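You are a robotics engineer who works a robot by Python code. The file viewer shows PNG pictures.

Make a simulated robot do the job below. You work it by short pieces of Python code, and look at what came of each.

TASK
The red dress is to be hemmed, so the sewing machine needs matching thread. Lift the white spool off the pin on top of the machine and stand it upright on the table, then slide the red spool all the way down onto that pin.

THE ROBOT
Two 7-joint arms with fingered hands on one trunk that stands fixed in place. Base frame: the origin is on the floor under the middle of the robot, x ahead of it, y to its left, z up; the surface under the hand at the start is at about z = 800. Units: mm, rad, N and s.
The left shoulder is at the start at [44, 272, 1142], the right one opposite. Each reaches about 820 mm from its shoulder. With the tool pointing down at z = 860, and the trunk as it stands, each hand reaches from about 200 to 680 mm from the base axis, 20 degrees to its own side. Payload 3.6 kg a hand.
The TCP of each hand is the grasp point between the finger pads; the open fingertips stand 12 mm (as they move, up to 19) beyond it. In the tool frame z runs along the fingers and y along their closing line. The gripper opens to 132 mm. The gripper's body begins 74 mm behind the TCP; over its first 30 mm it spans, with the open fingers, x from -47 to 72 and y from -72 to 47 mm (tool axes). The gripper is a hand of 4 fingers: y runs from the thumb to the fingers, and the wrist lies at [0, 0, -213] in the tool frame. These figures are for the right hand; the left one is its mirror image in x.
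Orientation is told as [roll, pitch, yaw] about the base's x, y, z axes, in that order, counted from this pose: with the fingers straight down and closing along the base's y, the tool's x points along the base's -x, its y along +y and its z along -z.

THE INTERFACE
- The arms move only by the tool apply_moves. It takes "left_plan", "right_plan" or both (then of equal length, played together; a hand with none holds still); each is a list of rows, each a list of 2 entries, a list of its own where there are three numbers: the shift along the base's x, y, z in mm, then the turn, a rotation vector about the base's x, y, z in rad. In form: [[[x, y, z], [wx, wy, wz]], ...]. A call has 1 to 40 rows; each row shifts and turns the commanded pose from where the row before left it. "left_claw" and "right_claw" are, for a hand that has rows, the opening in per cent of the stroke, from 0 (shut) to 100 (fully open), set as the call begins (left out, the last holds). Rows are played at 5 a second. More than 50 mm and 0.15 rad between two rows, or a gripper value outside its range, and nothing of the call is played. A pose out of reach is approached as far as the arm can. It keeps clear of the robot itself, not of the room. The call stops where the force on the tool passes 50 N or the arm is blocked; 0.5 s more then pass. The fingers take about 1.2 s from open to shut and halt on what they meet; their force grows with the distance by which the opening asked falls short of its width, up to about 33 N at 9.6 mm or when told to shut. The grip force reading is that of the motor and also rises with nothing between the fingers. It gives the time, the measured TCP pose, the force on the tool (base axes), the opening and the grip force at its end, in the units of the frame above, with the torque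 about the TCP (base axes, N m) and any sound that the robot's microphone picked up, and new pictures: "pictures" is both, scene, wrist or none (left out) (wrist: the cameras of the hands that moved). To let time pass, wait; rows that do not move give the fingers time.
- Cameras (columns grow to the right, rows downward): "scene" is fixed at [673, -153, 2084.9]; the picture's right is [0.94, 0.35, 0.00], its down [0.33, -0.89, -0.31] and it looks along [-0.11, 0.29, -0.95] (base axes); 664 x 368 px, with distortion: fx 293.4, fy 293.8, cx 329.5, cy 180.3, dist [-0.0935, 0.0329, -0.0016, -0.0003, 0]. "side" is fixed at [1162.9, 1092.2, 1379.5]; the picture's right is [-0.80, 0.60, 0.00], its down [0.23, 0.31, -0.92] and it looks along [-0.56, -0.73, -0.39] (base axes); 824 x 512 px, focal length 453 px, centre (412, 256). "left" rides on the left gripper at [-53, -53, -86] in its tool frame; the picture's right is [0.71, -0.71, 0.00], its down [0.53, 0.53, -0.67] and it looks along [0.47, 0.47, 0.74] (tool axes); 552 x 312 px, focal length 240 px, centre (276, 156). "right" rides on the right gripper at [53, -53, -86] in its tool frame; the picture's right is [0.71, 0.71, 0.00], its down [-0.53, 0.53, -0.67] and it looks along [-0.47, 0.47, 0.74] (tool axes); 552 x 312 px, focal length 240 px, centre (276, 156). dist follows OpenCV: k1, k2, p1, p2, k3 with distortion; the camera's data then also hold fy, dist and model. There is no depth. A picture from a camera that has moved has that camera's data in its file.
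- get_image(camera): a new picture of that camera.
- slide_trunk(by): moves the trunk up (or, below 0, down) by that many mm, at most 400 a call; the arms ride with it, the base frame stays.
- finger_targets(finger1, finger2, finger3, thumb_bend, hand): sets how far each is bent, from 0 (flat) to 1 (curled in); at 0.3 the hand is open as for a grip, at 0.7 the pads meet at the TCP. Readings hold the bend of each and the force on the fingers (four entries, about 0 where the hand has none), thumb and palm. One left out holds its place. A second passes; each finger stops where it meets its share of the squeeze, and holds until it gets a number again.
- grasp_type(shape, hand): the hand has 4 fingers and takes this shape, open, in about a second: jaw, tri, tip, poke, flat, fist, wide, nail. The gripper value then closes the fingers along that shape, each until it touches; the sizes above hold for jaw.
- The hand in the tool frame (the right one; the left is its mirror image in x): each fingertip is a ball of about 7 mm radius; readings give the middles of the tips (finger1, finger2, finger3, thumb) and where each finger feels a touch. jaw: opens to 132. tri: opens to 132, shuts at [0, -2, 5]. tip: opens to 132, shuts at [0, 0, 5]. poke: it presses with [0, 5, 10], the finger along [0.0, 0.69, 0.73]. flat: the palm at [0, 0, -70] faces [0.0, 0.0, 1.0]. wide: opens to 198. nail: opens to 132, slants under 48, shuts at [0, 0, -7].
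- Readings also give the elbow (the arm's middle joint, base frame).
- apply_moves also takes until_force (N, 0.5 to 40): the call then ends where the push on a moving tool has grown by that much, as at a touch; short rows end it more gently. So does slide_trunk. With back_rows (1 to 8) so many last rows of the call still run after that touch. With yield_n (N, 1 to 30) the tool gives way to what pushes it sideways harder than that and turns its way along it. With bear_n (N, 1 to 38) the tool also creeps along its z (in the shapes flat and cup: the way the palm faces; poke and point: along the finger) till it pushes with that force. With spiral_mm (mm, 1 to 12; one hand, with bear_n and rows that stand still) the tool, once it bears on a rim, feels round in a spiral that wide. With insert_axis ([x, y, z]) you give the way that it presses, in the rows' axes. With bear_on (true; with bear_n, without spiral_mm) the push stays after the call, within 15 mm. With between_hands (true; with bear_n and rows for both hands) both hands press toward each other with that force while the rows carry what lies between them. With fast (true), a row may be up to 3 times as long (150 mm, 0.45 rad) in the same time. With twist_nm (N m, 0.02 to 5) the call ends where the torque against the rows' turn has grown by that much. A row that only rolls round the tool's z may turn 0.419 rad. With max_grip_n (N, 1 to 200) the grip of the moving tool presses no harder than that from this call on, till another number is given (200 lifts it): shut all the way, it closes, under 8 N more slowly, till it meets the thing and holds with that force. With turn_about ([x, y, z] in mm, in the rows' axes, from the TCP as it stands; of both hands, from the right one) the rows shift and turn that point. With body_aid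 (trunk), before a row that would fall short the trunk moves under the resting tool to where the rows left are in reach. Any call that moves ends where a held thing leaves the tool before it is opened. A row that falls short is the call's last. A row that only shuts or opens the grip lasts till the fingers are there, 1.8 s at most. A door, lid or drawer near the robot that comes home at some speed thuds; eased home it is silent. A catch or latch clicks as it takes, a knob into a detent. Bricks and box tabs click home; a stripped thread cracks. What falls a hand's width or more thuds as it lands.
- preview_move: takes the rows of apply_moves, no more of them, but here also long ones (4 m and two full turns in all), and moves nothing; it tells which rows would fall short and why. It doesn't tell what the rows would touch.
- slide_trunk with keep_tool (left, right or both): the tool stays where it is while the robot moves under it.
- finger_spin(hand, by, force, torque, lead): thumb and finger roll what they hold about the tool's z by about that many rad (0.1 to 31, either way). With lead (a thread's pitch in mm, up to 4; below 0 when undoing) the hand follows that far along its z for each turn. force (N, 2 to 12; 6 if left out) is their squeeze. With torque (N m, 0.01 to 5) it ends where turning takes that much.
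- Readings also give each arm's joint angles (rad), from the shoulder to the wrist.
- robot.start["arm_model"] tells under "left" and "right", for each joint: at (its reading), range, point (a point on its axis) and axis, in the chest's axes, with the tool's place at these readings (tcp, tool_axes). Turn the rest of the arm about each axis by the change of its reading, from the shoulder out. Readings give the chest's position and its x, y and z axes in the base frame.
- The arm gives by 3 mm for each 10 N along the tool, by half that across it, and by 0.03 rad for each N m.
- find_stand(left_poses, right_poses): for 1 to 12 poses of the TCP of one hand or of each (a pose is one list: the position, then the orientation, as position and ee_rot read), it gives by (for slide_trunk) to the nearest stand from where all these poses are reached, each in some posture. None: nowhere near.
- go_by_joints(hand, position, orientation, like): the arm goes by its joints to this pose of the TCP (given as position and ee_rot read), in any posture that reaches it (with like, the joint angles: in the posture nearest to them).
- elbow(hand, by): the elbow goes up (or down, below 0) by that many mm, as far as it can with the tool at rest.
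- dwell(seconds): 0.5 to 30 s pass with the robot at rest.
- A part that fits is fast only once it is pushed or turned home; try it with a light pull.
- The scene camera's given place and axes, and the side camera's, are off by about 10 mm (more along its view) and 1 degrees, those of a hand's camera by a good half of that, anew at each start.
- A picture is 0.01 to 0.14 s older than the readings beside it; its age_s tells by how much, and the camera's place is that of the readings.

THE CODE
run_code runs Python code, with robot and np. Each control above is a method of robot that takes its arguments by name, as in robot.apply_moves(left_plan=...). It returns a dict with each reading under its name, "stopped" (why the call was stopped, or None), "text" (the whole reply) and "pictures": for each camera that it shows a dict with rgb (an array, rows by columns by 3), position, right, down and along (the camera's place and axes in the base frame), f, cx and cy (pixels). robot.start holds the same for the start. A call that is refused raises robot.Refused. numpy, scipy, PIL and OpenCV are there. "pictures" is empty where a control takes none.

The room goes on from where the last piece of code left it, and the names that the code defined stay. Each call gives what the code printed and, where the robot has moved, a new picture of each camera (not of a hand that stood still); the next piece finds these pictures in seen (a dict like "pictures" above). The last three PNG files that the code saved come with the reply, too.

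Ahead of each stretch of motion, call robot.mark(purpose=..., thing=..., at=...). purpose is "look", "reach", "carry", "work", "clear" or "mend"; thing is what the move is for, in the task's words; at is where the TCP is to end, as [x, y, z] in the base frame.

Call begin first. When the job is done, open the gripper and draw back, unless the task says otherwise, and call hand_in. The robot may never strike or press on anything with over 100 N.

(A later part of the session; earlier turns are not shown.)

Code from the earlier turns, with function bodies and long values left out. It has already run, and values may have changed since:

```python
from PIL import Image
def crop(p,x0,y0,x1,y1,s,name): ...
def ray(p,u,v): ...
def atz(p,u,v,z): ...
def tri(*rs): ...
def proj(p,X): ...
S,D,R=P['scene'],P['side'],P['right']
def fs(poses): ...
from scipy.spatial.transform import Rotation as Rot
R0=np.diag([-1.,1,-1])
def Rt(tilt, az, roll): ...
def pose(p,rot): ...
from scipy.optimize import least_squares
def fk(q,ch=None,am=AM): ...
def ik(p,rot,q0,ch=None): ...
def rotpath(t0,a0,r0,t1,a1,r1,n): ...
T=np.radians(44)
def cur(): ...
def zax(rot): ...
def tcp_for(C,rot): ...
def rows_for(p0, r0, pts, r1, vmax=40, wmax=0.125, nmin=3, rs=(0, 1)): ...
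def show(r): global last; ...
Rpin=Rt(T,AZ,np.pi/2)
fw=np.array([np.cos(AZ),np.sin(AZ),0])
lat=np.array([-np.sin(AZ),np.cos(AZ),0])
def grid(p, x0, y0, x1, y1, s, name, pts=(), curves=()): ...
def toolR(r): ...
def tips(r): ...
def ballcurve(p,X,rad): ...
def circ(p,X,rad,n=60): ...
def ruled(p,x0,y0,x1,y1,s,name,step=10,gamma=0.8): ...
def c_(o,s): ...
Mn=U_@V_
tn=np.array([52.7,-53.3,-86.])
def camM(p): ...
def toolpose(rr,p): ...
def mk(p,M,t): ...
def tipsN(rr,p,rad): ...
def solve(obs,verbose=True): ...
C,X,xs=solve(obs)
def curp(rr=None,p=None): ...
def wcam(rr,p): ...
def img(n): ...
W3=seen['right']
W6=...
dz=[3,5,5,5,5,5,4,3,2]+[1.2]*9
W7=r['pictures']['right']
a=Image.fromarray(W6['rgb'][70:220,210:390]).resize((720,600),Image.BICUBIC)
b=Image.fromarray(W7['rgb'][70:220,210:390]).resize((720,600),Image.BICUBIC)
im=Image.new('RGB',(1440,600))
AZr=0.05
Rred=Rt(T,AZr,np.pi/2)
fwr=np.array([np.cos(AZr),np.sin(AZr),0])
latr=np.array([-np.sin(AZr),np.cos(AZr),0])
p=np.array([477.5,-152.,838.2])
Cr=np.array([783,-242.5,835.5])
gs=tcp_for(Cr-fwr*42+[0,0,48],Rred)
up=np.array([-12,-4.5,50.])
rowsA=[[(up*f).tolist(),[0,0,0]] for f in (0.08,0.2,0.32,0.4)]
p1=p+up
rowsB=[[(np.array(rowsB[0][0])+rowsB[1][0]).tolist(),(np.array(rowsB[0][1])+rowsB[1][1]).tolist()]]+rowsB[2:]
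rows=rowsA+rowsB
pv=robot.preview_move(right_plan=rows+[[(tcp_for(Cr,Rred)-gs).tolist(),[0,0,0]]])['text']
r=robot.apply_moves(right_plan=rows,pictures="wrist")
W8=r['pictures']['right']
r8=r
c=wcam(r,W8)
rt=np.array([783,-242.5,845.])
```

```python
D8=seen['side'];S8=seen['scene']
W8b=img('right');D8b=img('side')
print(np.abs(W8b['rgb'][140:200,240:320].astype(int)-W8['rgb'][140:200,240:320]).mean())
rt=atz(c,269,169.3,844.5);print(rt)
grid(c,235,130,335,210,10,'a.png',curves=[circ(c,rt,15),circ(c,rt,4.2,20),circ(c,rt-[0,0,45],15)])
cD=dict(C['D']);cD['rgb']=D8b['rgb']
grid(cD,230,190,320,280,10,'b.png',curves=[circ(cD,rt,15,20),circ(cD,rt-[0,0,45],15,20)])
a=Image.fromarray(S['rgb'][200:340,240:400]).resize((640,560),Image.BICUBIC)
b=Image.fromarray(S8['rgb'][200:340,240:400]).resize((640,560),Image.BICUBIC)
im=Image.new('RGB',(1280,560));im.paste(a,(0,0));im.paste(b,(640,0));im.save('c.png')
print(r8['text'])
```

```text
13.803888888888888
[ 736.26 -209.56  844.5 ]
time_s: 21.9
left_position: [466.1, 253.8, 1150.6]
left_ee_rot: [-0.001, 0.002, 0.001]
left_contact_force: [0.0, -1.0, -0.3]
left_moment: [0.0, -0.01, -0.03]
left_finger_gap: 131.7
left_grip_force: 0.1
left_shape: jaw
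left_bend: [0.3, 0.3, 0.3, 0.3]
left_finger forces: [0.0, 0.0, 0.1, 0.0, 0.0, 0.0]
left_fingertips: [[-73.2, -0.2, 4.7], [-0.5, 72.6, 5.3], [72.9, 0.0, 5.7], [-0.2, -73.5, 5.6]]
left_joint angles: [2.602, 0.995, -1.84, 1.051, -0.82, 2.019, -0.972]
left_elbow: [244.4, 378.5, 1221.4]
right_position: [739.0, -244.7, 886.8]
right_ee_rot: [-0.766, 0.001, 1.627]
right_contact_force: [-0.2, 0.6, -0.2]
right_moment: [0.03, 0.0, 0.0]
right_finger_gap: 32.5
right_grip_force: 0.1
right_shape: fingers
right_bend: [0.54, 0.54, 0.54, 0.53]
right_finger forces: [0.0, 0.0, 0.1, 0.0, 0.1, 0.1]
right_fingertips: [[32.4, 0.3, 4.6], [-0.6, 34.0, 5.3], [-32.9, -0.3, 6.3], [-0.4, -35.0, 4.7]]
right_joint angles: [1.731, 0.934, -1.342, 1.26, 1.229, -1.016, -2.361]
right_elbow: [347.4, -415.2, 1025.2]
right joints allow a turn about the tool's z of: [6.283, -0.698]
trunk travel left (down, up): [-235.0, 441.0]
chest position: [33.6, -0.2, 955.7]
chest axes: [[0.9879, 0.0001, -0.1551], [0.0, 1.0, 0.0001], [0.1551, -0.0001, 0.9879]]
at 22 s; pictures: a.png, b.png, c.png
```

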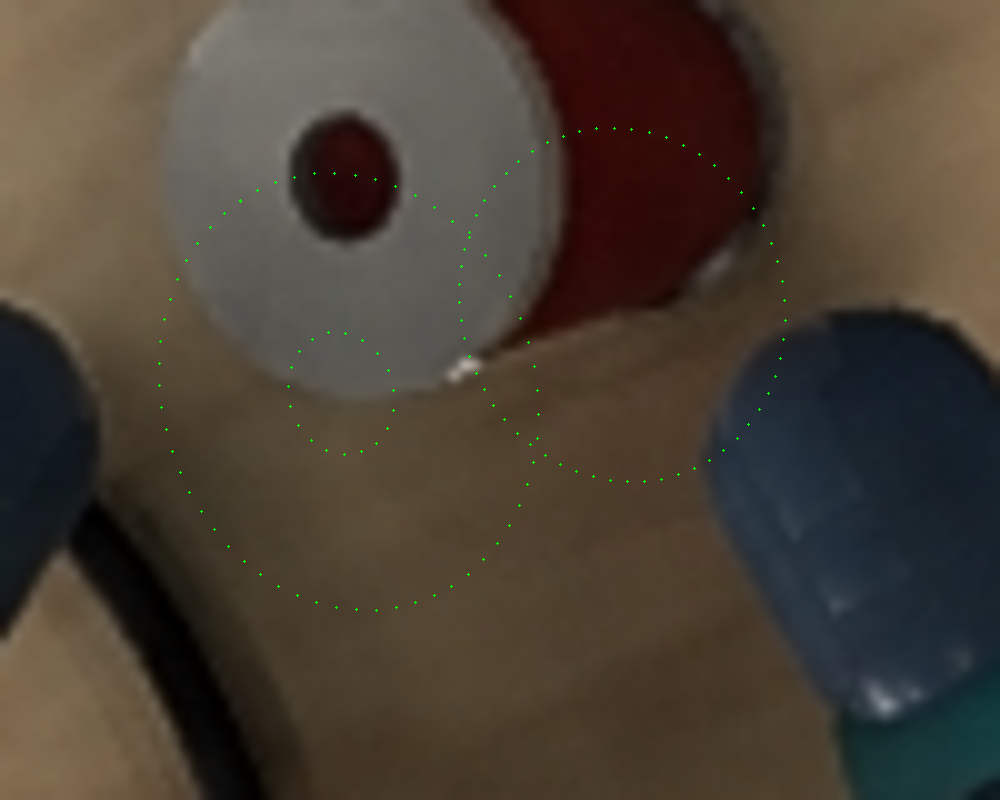

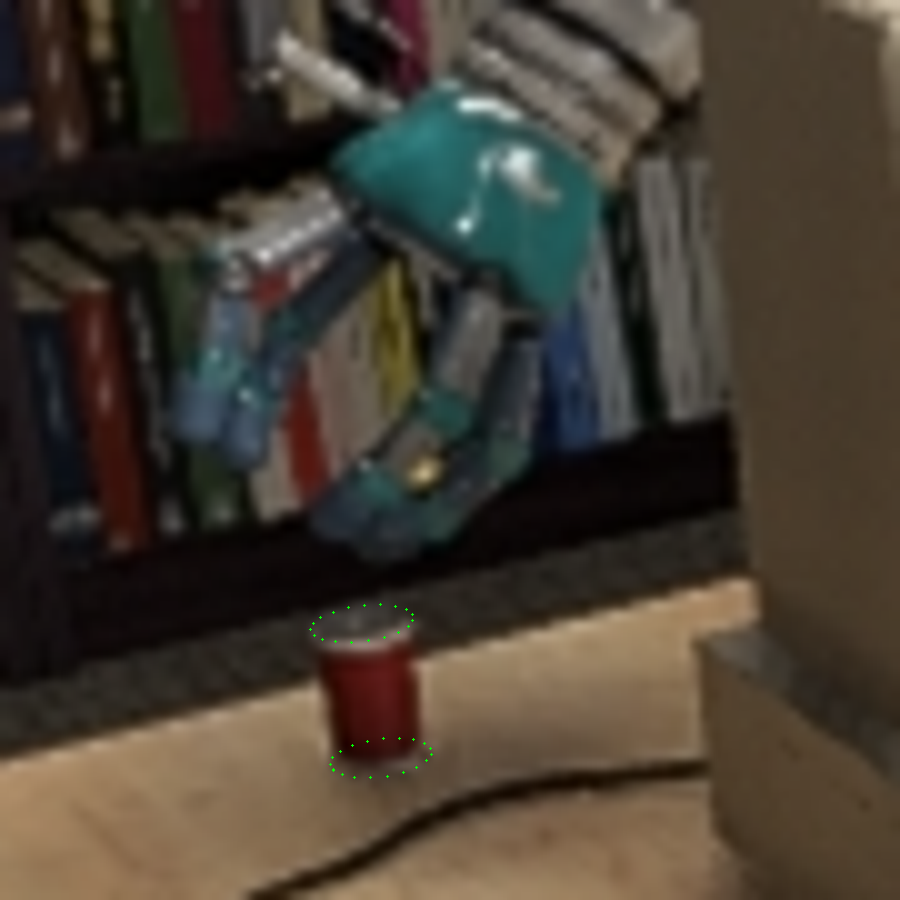

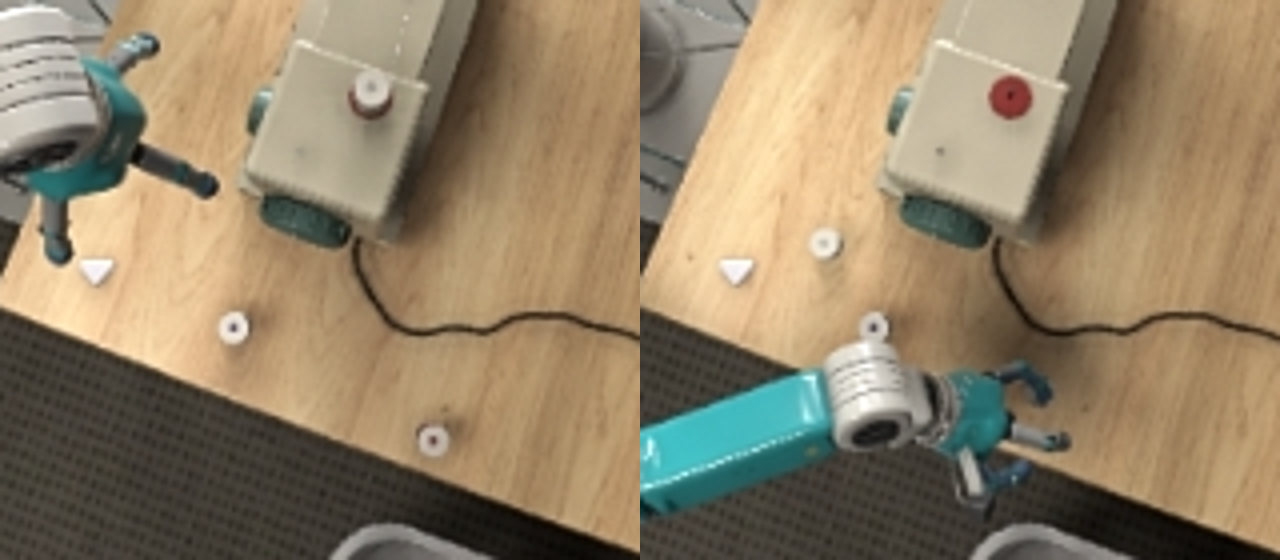

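```python
Wa=seen['right']; Wc=img('right')
im=Image.new('RGB',(1600,500))
for i,w in enumerate([W8,Wa,W8b,Wc]): im.paste(Image.fromarray(w['rgb'][110:210,240:320]).resize((400,500),Image.BICUBIC),(400*i,0)); print(w['position'],w['age_s'])
im.save('a.png')
c=wcam(r8,Wc)
grid(c,235,130,335,210,10,'b.png',curves=[circ(c,rt,15),circ(c,rt,4.2,20),circ(c,rt-[0,0,45],15)])
```

```text
[ 720.1 -298.6  985.1] 0.032
[ 720.  -298.6  985.2] 0.025
[ 720.  -298.6  985.2] 0.025
[ 720.  -298.6  985.2] 0.025
at 22 s; pictures: a.png, b.png
```

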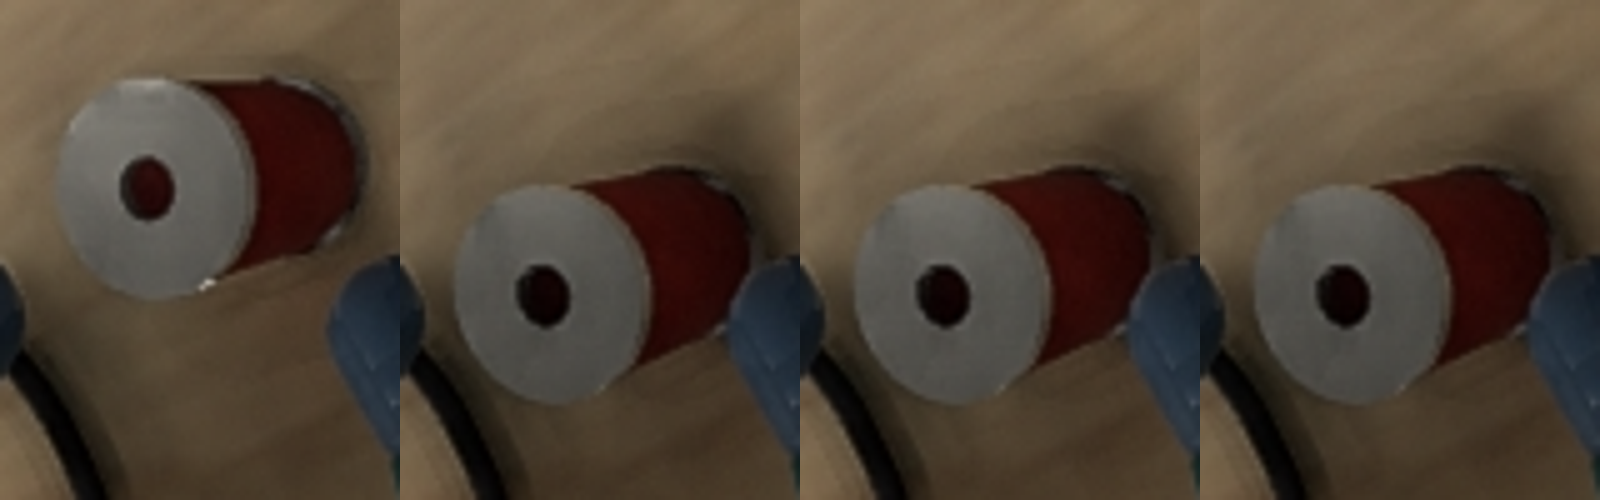

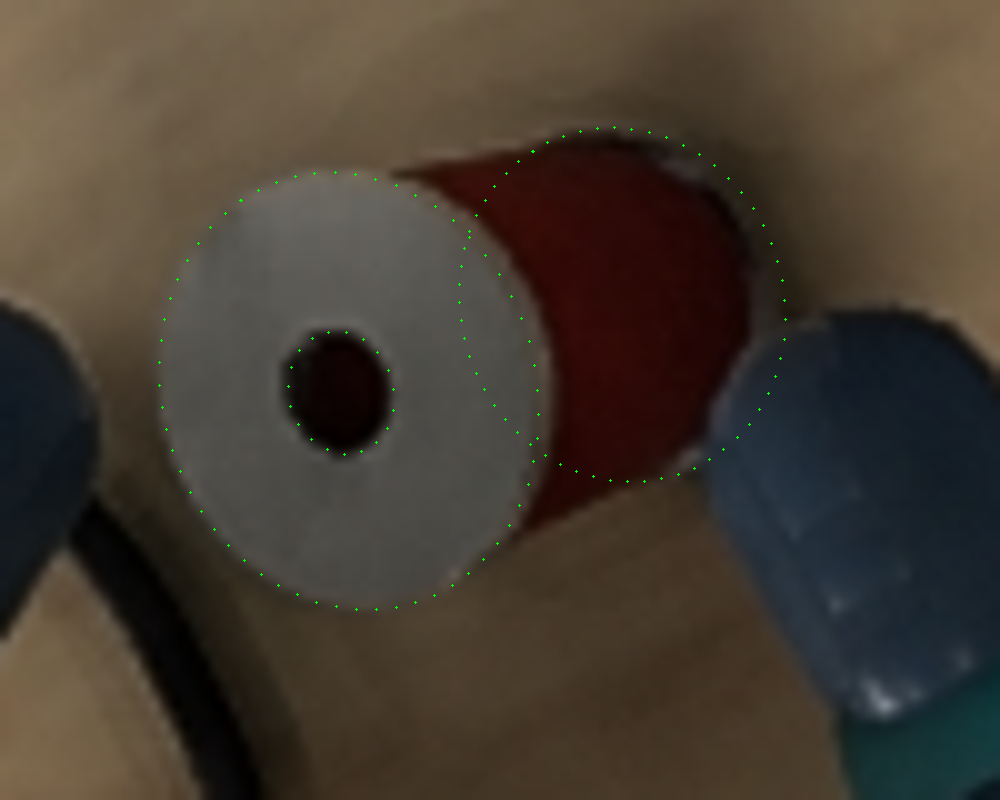

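```python
p=(curp(r8,Wc)[0]+gs)/2
Cr=np.array([736.2,-209.4,835.8])-fwr*1.0; g=tcp_for(Cr,Rred); o=g-Cr
rows=rows_for(p,Rred,[np.array([722,-212,886])+o,np.array([722,-210,856])+o,g],Rred,vmax=16)
print(p,g,len(rows))
robot.mark(purpose="reach",thing="red spool",at=g.tolist())
r=robot.apply_moves(right_plan=rows,pictures="wrist"); show(r)
W9=img('right'); r9=r; c=wcam(r,W9); print(curp(r,W9)[0],g)
grid(c,190,60,370,220,6,'a.png',curves=[circ(c,rt,15),circ(c,rt,4.2,20),circ(c,rt-[0,0,45],15)])
```

```text
[ 738.14 -244.71  886.85] [ 731.73 -209.62  839.4 ] 8
stopped None
time_s 23.9
right_position [731.8, -209.1, 839.7]
right_ee_rot [-0.765, 0.0, 1.618]
right_contact_force [-0.3, 0.1, -0.5]
right_moment [0.01, 0.02, 0.0]
right_finger_gap 32.5
right_grip_force 0.1
right_bend [0.54, 0.54, 0.54, 0.53]
right_finger forces [0.1, 0.0, 0.0, 0.1, 0.0, 0.0]
right_fingertips [[32.4, 0.3, 4.6], [-0.6, 34.0, 5.3], [-32.9, -0.3, 6.3], [-0.4, -35.0, 4.7]]
right_joint angles [1.676, 0.857, -1.384, 1.304, 1.103, -0.984, -2.194]
right_elbow [360.0, -397.7, 1009.4]
chest position [32.7, 0.2, 958.9]
right joints allow a turn about the tool's z of [6.283, -0.873]
[ 731.96 -208.92  839.13] [ 731.73 -209.62  839.4 ]
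at 24 s; pictures: scene, right, side, a.png
```

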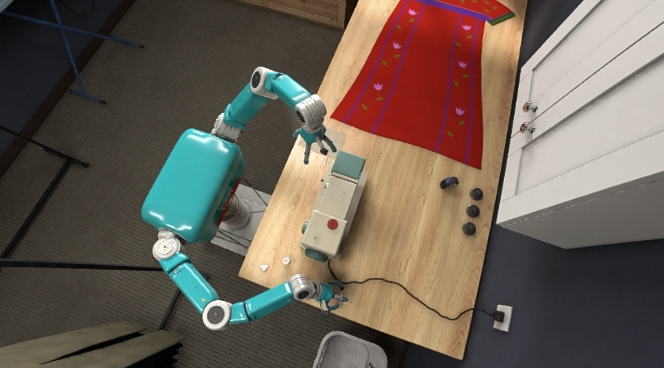

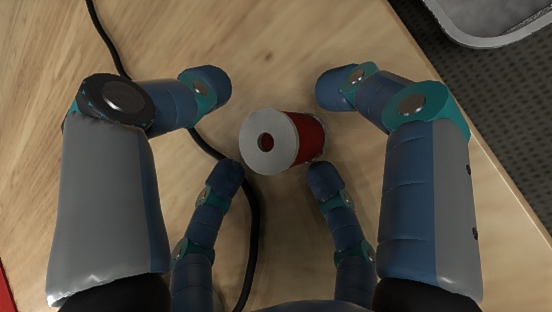

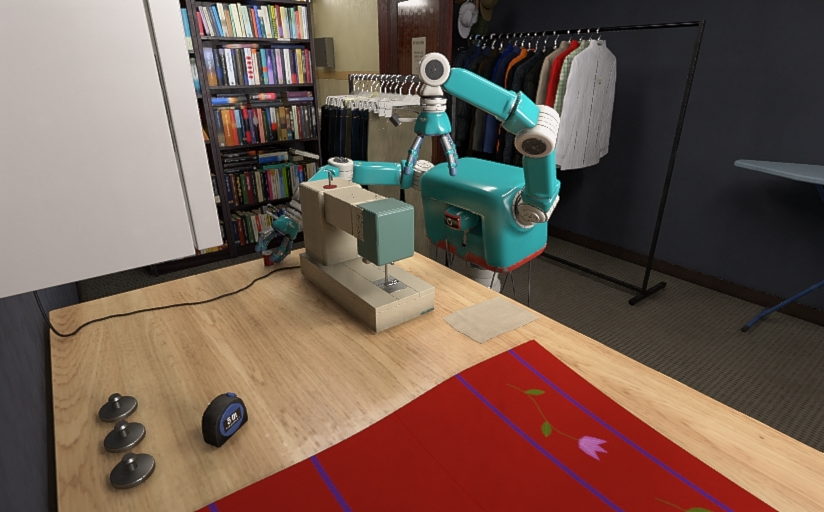

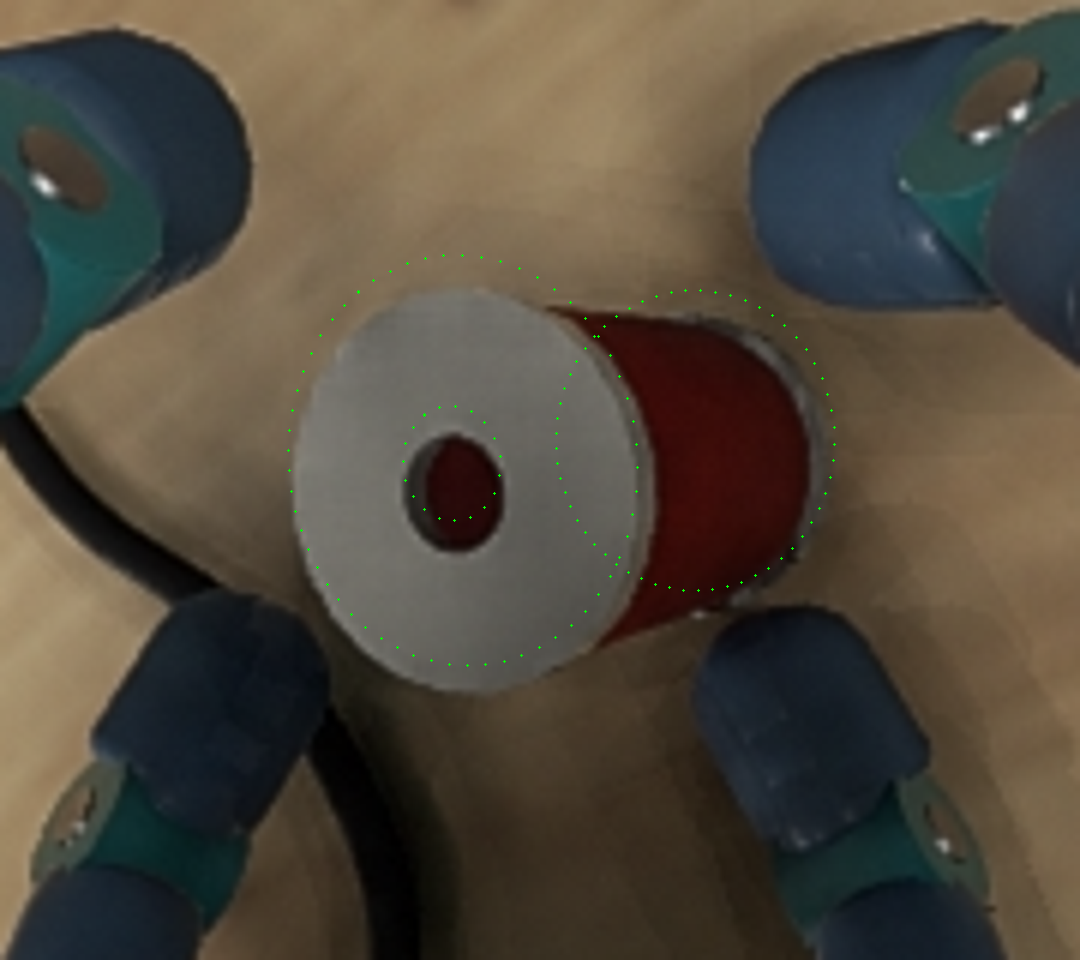

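```python
Hc=mk(R,Rot.from_rotvec(xs[3:6]).as_matrix()@Mn,tn+xs[:3])   # camera in the tool frame
Mt=Rpin.as_matrix()@R0
F=np.array([Mt.T@fw,Mt.T@lat,Mt.T@[0,0,1.]])  # tool -> (forward, left, up)
Hf=mk(R,F@camM(Hc),F@Hc['position'])  # camera in levelled TCP axes
print('white',atz(Hf,263.3,139.2,5.7),'red',atz(Hf,265.8,142.2,5.2),'pinch z=7.5',F@[0,0,7.5])
d=-fwr*2.3-latr*0.6
r=robot.apply_moves(right_plan=[[(d/2).tolist(),[0,0,0]]]*2)
W9b=img('right')
r=robot.finger_targets(finger1=0.67,finger3=0.67,hand='right'); show(r)
W10=img('right'); r10=r
a=Image.fromarray(W9b['rgb'][70:220,210:390]).resize((720,600),Image.BICUBIC)
b=Image.fromarray(W10['rgb'][70:220,210:390]).resize((720,600),Image.BICUBIC)
im=Image.new('RGB',(1440,600));im.paste(a,(0,0));im.paste(b,(720,0));im.save('a.png')
```

```text
white [3.97 0.27 5.7 ] red [2.33 0.24 5.2 ] pinch z=7.5 [ 5.21  0.   -5.4 ]
stopped None
time_s 26.2
right_position [728.5, -209.5, 840.5]
right_ee_rot [-0.77, 0.0, 1.619]
right_contact_force [0.8, 0.7, 3.3]
right_moment [0.02, 0.0, 0.0]
right_finger_gap 24.4
right_grip_force 8.4
right_bend [0.61, 0.54, 0.61, 0.53]
right_finger forces [7.6, 0.0, 8.0, 0.0, 0.1, 0.1]
right_fingertips [[19.0, 0.0, 8.8], [-0.6, 34.0, 5.3], [-18.6, -0.5, 7.5], [0.9, -33.9, 5.0]]
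right_joint angles [1.674, 0.867, -1.384, 1.321, 1.1, -0.986, -2.187]
right_elbow [361.3, -403.3, 1010.3]
chest position [32.3, 0.3, 959.0]
left_mean force [-0.01, -0.15, -0.21]
right_mean force [-0.07, -0.24, 0.63]
right_touch [[15.4, 0.2, 9.8], None, [-13.8, 0.0, 7.3], None]
at 26 s; pictures: scene, right, side, a.png
```

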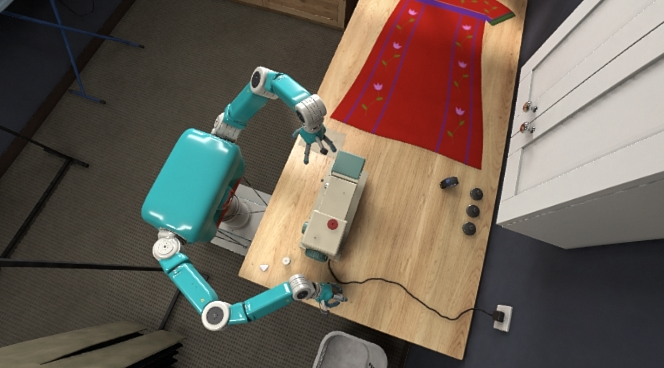

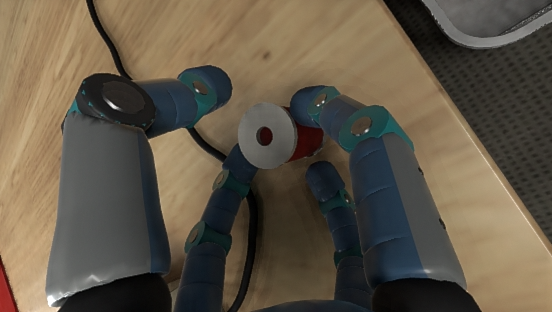

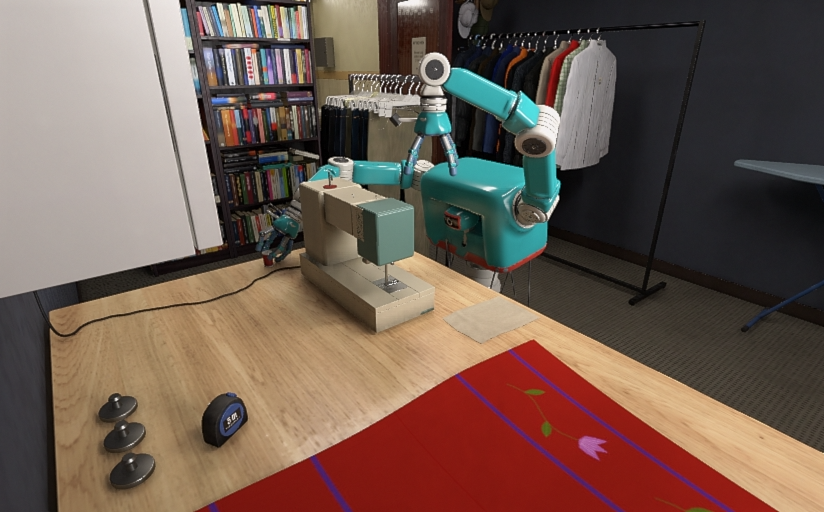

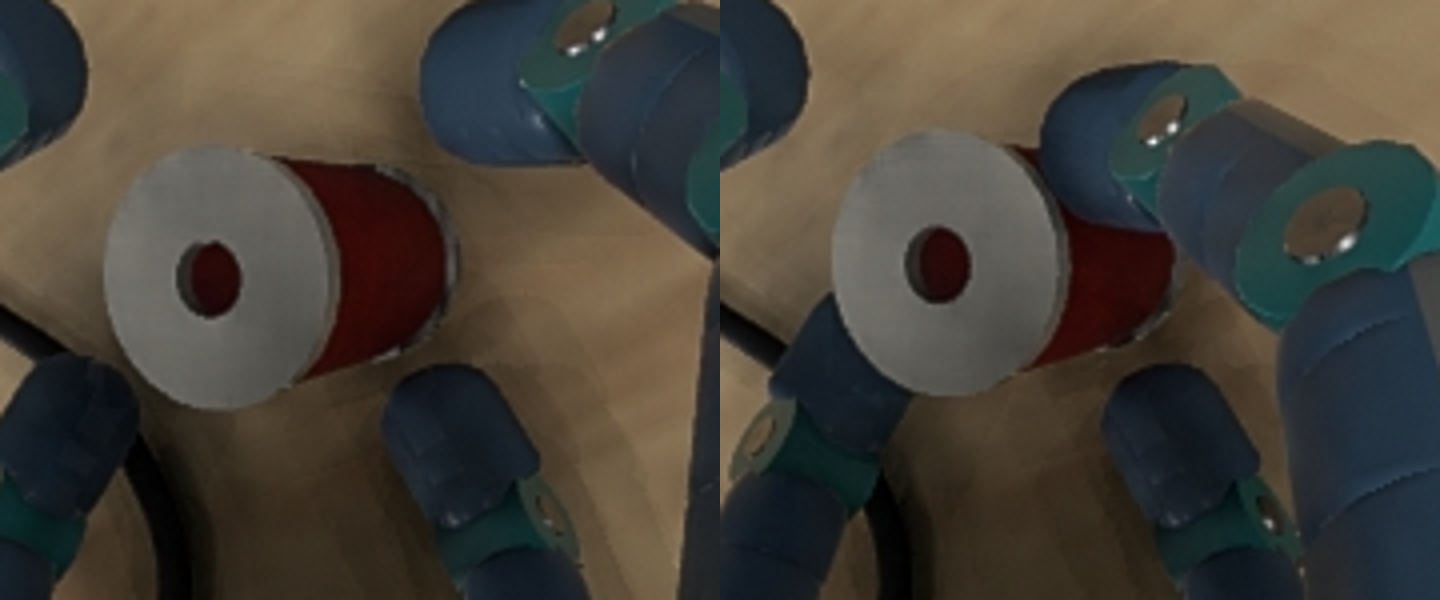

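```python
robot.mark(purpose="carry",thing="red spool",at=[615.5,18,1170])
r=robot.slide_trunk(by=150); show(r); print(r['left_position'])
W11=img('right'); r11=r
a=Image.fromarray(W10['rgb'][70:220,210:390]).resize((720,600),Image.BICUBIC)
b=Image.fromarray(W11['rgb'][70:220,210:390]).resize((720,600),Image.BICUBIC)
im=Image.new('RGB',(1440,600));im.paste(a,(0,0));im.paste(b,(720,0));im.save('a.png')
pts=[]
for f_,l_ in [(36,-8),(40,-15),(-45,-5),(0,-50)]:
    pp=[proj(Hf,[4-f_,-l_,z]) for z in (-55,-95)];print(f_,l_,pp);pts+=pp
grid(W11,130,0,420,312,3,'b.png',pts=pts)
cD=dict(C['D']);cD['rgb']=img('side')['rgb']
grid(cD,310,160,350,200,20,'c.png',pts=[proj(cD,[619.7,19.4,z]) for z in (1078,1108,1118)])
```

```text
stopped None
time_s 28.6
right_position [730.0, -210.9, 988.2]
right_ee_rot [-0.766, -0.001, 1.619]
right_contact_force [-0.1, 0.2, -0.7]
right_moment [0.01, 0.03, 0.02]
right_finger_gap 25.1
right_grip_force 7.3
right_bend [0.61, 0.54, 0.62, 0.53]
right_finger forces [7.4, 0.0, 7.5, 0.1, 0.0, 0.0]
right_fingertips [[19.0, 0.0, 8.8], [-0.6, 34.0, 5.3], [-18.7, 0.5, 8.1], [-0.1, -36.0, 5.0]]
right_joint angles [1.443, 0.719, -1.108, 1.157, 0.986, -1.077, -2.367]
right_elbow [348.1, -384.4, 1119.9]
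chest position [10.4, 0.2, 1107.7]
right_touch [[14.8, 0.3, 9.1], None, [-14.7, 0.3, 7.8], None]
[466.6, 253.6, 1298.3]
36 -8 [array([332.7 , 187.02]), array([347.14, 175.64])]
40 -15 [array([327.27, 197.16]), array([342.49, 184.11])]
-45 -5 [array([273.34,  84.83]), array([296.99,  91.56])]
0 -50 [array([261.23, 171.23]), array([285.34, 163.74])]
at 29 s; pictures: scene, right, left, side, a.png, b.png, c.png
```

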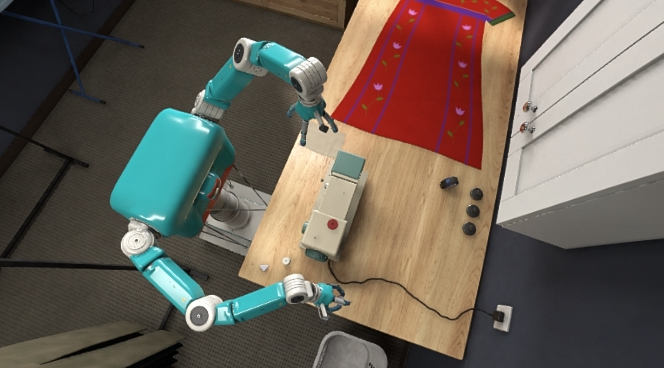

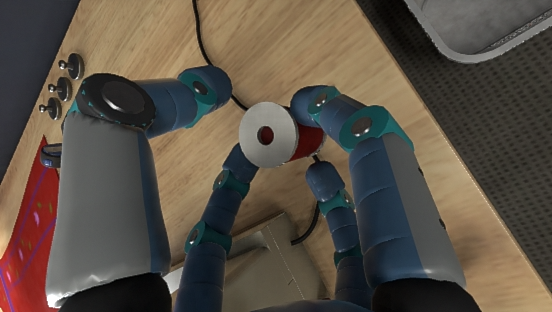

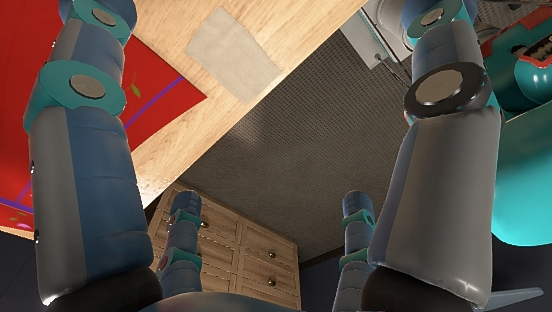

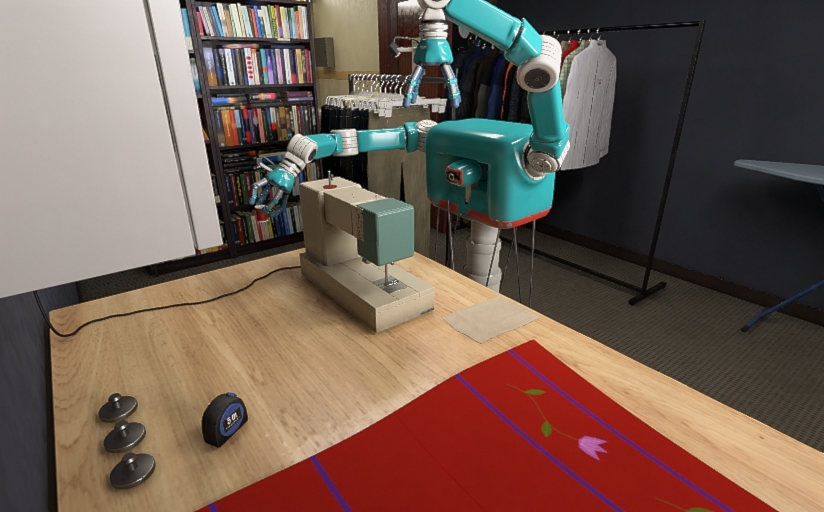

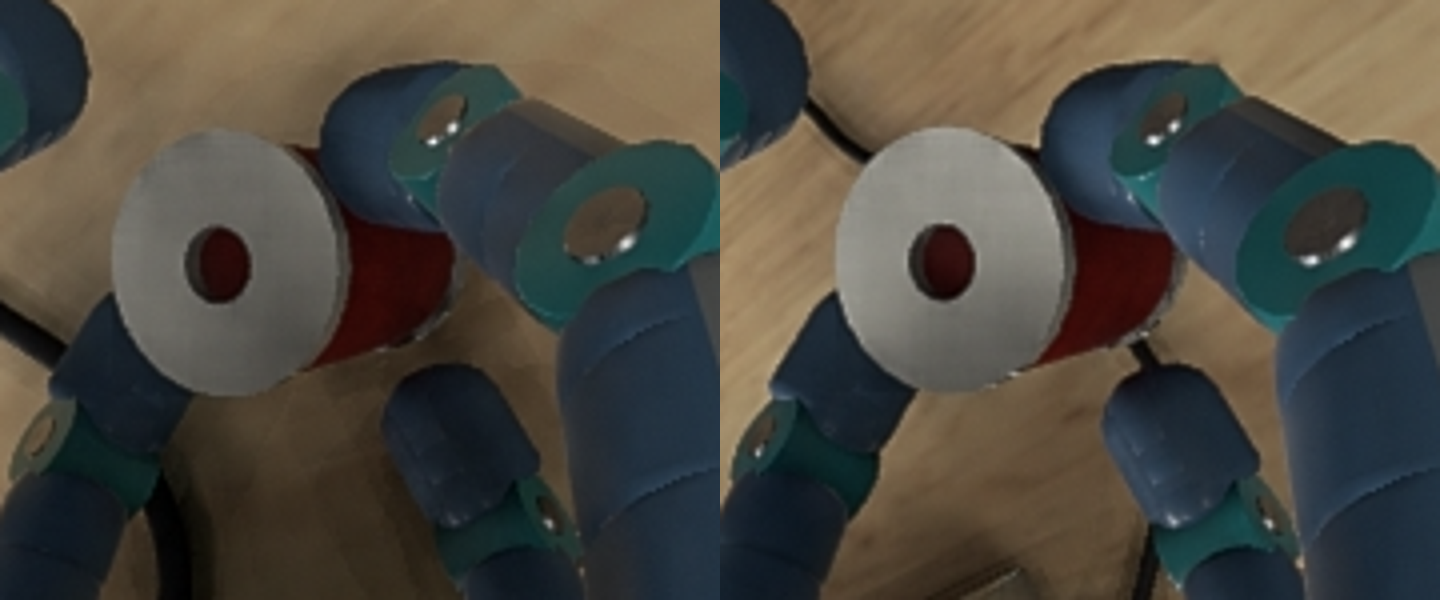

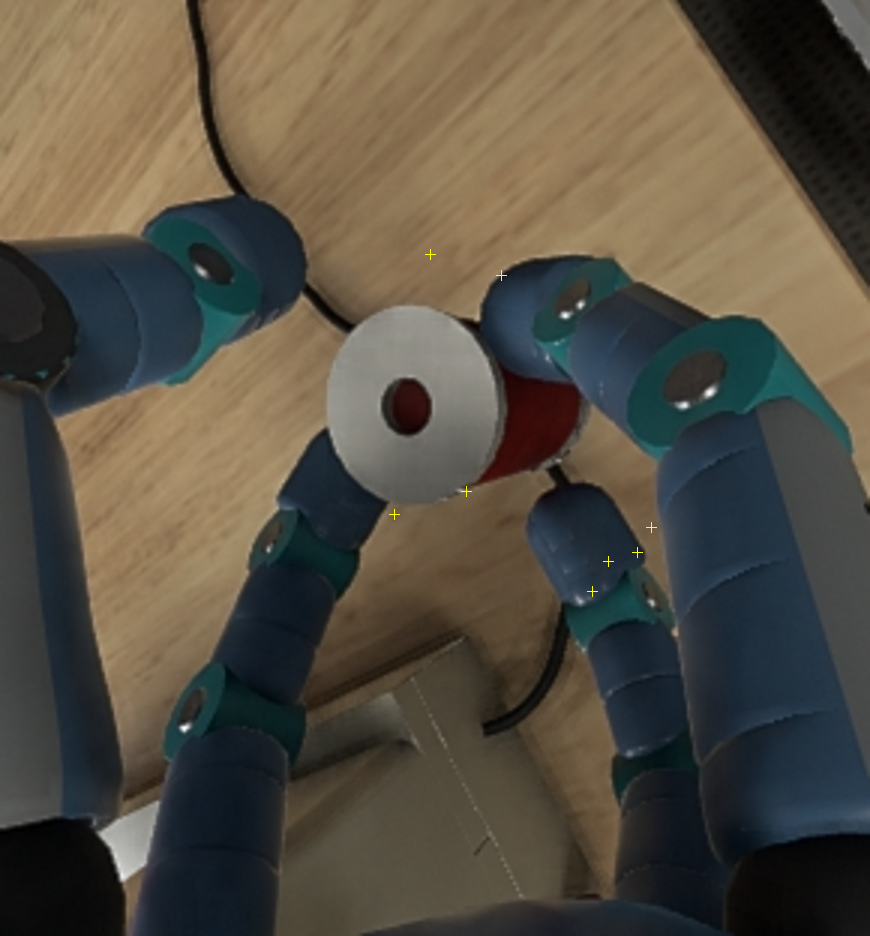

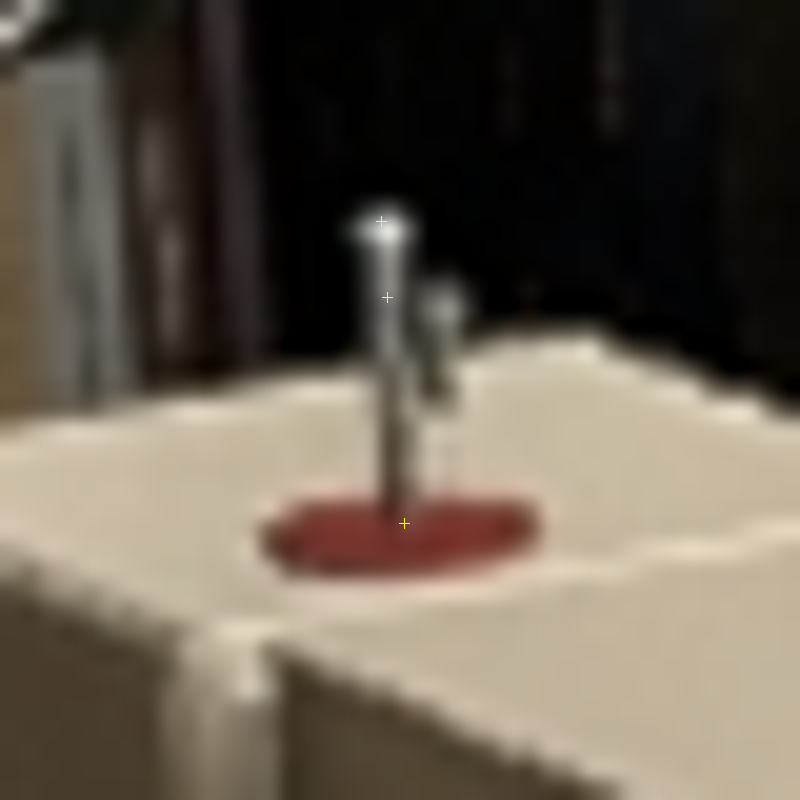

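```python
p=np.array([729.6,-210.4,989.])
seat=np.array([615.2,18.1,1118.]); g=seat+20*fw-50*lat+[0,0,52]
rows=rows_for(p,Rred,[[715,-205,1130],[690,-130,1200],g],Rpin,vmax=34)
pv=robot.preview_move(right_plan=rows)['text'];print(len(rows),pv)
if pv.startswith('every row'):
    r=robot.apply_moves(right_plan=rows,pictures="wrist"); show(r)
    W12a=r['pictures']['right'];W12=img('right'); r12=r; c=wcam(r,W12); print(curp(r,W12)[0],g)
    pin=np.array([619.7,19.4,1078.3])
    grid(c,225,90,345,225,8,'a.png',curves=[circ(c,pin,18.5),circ(c,pin,2.5,12),circ(c,pin+[0,0,38],2.5,12)])
```

```text
12 every row is in reach
right fingertips at the last pose, as now bent (base frame): [[663.0, -38.0, 1164.0], [631.0, -29.0, 1143.0], [649.0, -3.0, 1165.0], [677.0, -12.0, 1191.0]]
stopped None
time_s 31.3
right_position [650.4, -22.4, 1169.3]
right_ee_rot [-0.763, -0.002, 1.919]
right_contact_force [-0.4, 0.2, 0.1]
right_moment [0.01, 0.04, 0.01]
right_finger_gap 25.1
right_grip_force 7.3
right_bend [0.61, 0.54, 0.62, 0.53]
right_finger forces [7.4, 0.1, 7.4, 0.0, 0.0, 0.0]
right_fingertips [[19.0, 0.0, 8.8], [-0.6, 34.0, 5.3], [-18.7, 0.5, 8.1], [-0.1, -36.0, 5.0]]
right_joint angles [1.808, 0.506, -0.99, 1.119, 1.185, -1.349, -2.489]
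right_elbow [351.3, -287.9, 1216.5]
chest position [10.0, 0.4, 1107.8]
right_touch [[14.9, 0.3, 8.7], None, [-14.7, 0.5, 7.6], None]
right joints allow a turn about the tool's z of [5.934, -0.524]
[ 650.95  -22.13 1169.43] [ 651.13  -22.01 1170.  ]
at 31 s; pictures: scene, right, side, a.png
```

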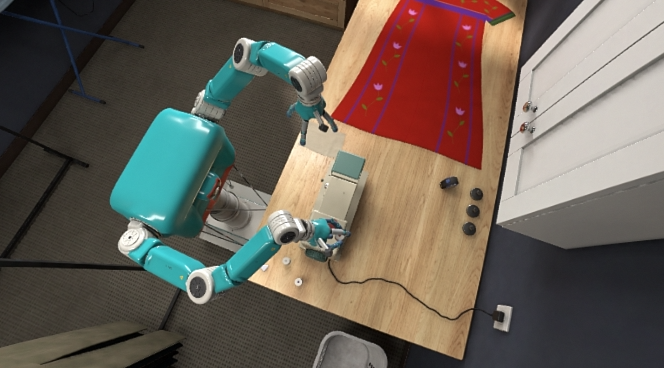

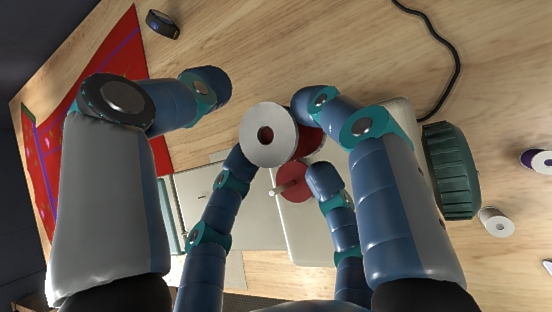

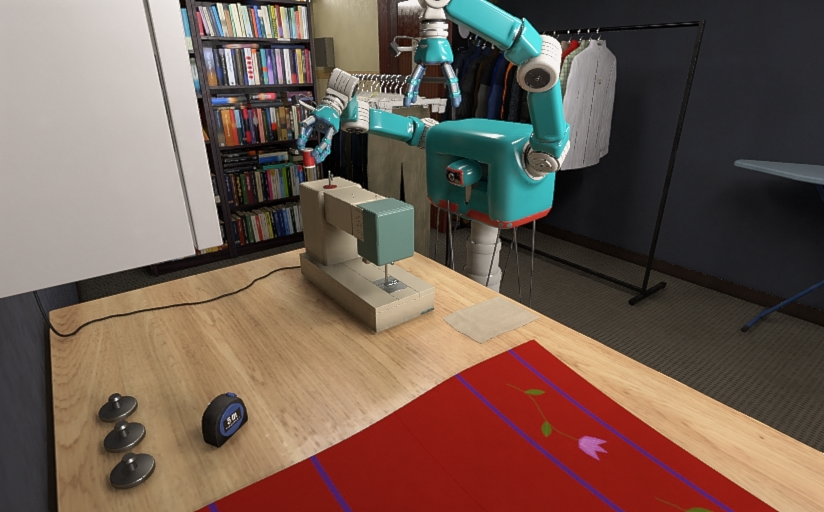

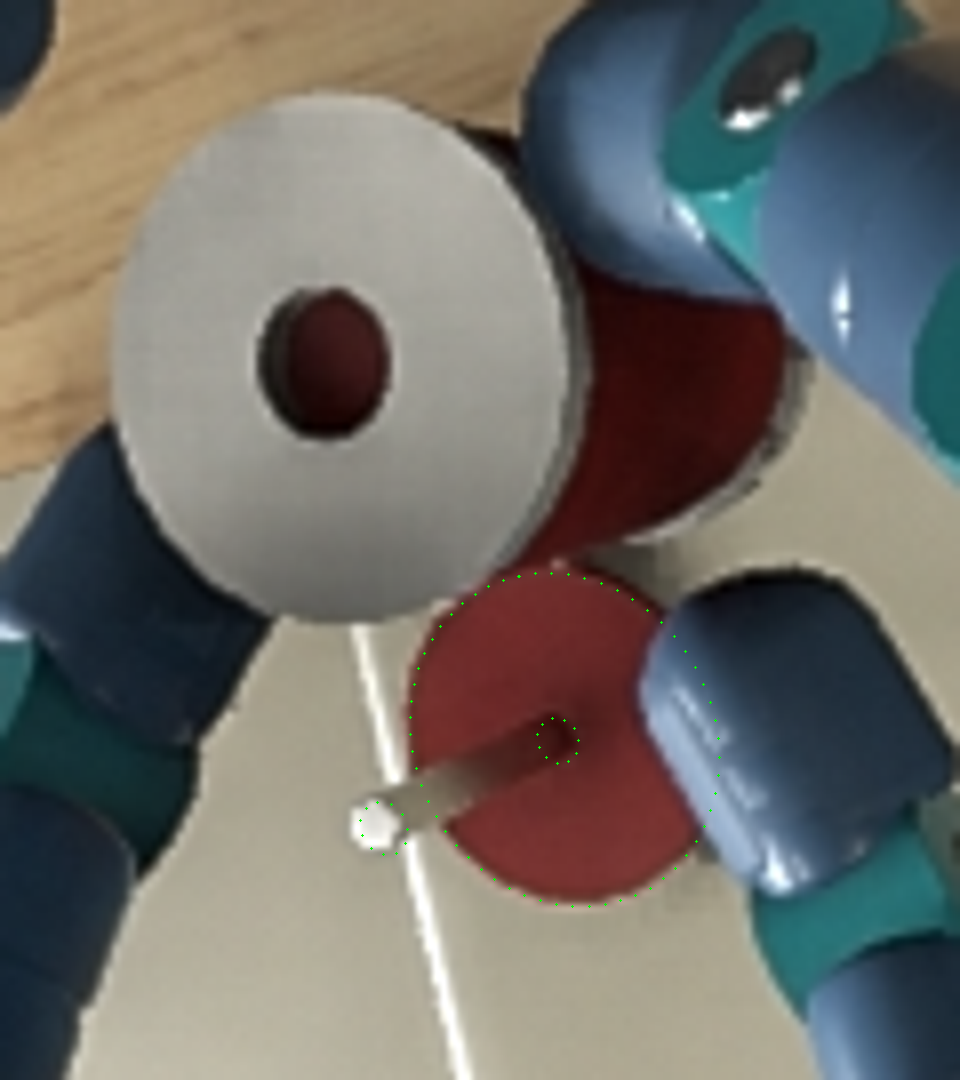

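```python
from scipy.ndimage import map_coordinates
def avg(cam,n=6): 
    ims=[img(cam) for _ in range(n)]; q=dict(ims[0]); q['rgb']=np.mean([i['rgb'] for i in ims],0).astype(np.uint8); return q
W12=avg('right')
def axes(ax):
    a=np.array([ax[0],ax[1],1.]);a/=np.linalg.norm(a);e1=np.cross([0,1,0],a);e1/=np.linalg.norm(e1);return e1,np.cross(a,e1),a
def cpt(cam,c0,ax,h,rad,t):
    e1,e2,a=axes(ax);return proj(cam,c0-a*h+rad*(np.cos(t)*e1+np.sin(t)*e2))
def edge(rgb,uv,n,w=1.6):
    s=np.linspace(-w,w,33);P_=uv[None]+s[:,None]*n[None]-0.5
    v=np.array([map_coordinates(rgb[...,k].astype(float),[P_[:,1],P_[:,0]],order=3) for k in range(3)])
    g=np.linalg.norm(np.gradient(v,axis=1),axis=0);i=g.argmax()
    return uv+s[i]*n,g[i]*10
def fit(rgb,x0,parts,Hs=45.,it=3,cam=None):
    cam=cam or Hf; x=np.array(x0,float)
    for _ in range(it):
        E=[]
        for h,rad,ts in parts:
            for t in np.radians(ts):
                uv=cpt(cam,x[:3],x[3:],h,rad,t);d=cpt(cam,x[:3],x[3:],h,rad,t+.01)-uv;n=np.array([d[1],-d[0]])/np.linalg.norm(d)
                e,gs_=edge(rgb,uv,n)
                if gs_>8:E.append((h,rad,t,n,e))
        f=lambda y:np.r_[[(cpt(cam,y[:3],y[3:],h,rad,t)-e)@n/.3 for h,rad,t,n,e in E],(y[2]-x0[2])/0.4]
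        x=least_squares(f,x,loss='soft_l1').x
    return x,E,np.std(f(x)[:-1])*.3
def drawfit(w,x,E,name):
    q=dict(Hf);q['rgb']=w['rgb']
    grid(q,230,92,335,180,10,name,curves=[[cpt(Hf,x[:3],x[3:],h,rad,t) for t in np.linspace(0,6.28,80)] for h,rad in [(0,15),(0,4.2),(45,15)]],pts=[e[4] for e in E])
top=(0,15,np.arange(-10,200,8));hole=(0,4.2,np.arange(0,360,20))
xr,E,sd_=fit(W12['rgb'],[*atz(Hf,265.6,135.3,4.5),0,0],[top,hole,(45,15,np.arange(195,262,5))]);print('red',xr,np.degrees(xr[3:]),sd_);drawfit(W12,xr,E,'a.png')
xw,E,sd_=fit(W3['rgb'],[*atz(Hf,263,138,5.7),0,0],[top,hole,(45,15,np.arange(195,262,5))]);print('white on pin',xw,np.degrees(xw[3:]),sd_);drawfit(W3,xw,E,'b.png')
xs9,E,sd_=fit(W9['rgb'],[*atz(Hf,265.8,142.2,5.2),0,0],[top,hole,(45,15,np.arange(195,350,5))]);print('red standing',xs9,np.degrees(xs9[3:]),sd_)
print('pin top in hand axes',[atz(Hf,225+376/8,90+826/8,z) for z in (-50,-51,-52,-53)],'base',[atz(Hf,225+557/8,90+738/8,z) for z in (-90.5,-91.5,-92.5)])
```

```text
red [ 4.93 -1.01  4.58 -0.03  0.02] [-1.97  0.92] 0.6257511285722489
white on pin [ 4.39  0.27  5.56  0.   -0.01] [ 0.26 -0.72] 0.41196807364952376
red standing [ 2.48  0.75  4.36 -0.01 -0.02] [-0.73 -1.06] 0.6209441312021587
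pin top in hand axes [array([-14.67,  48.09, -50.  ]), array([-14.61,  48.77, -51.  ]), array([-14.55,  49.44, -52.  ]), array([-14.49,  50.12, -53.  ])] base [array([-14.67,  49.16, -90.5 ]), array([-14.62,  49.69, -91.5 ]), array([-14.57,  50.23, -92.5 ])]
at 31 s; pictures: a.png, b.png
```

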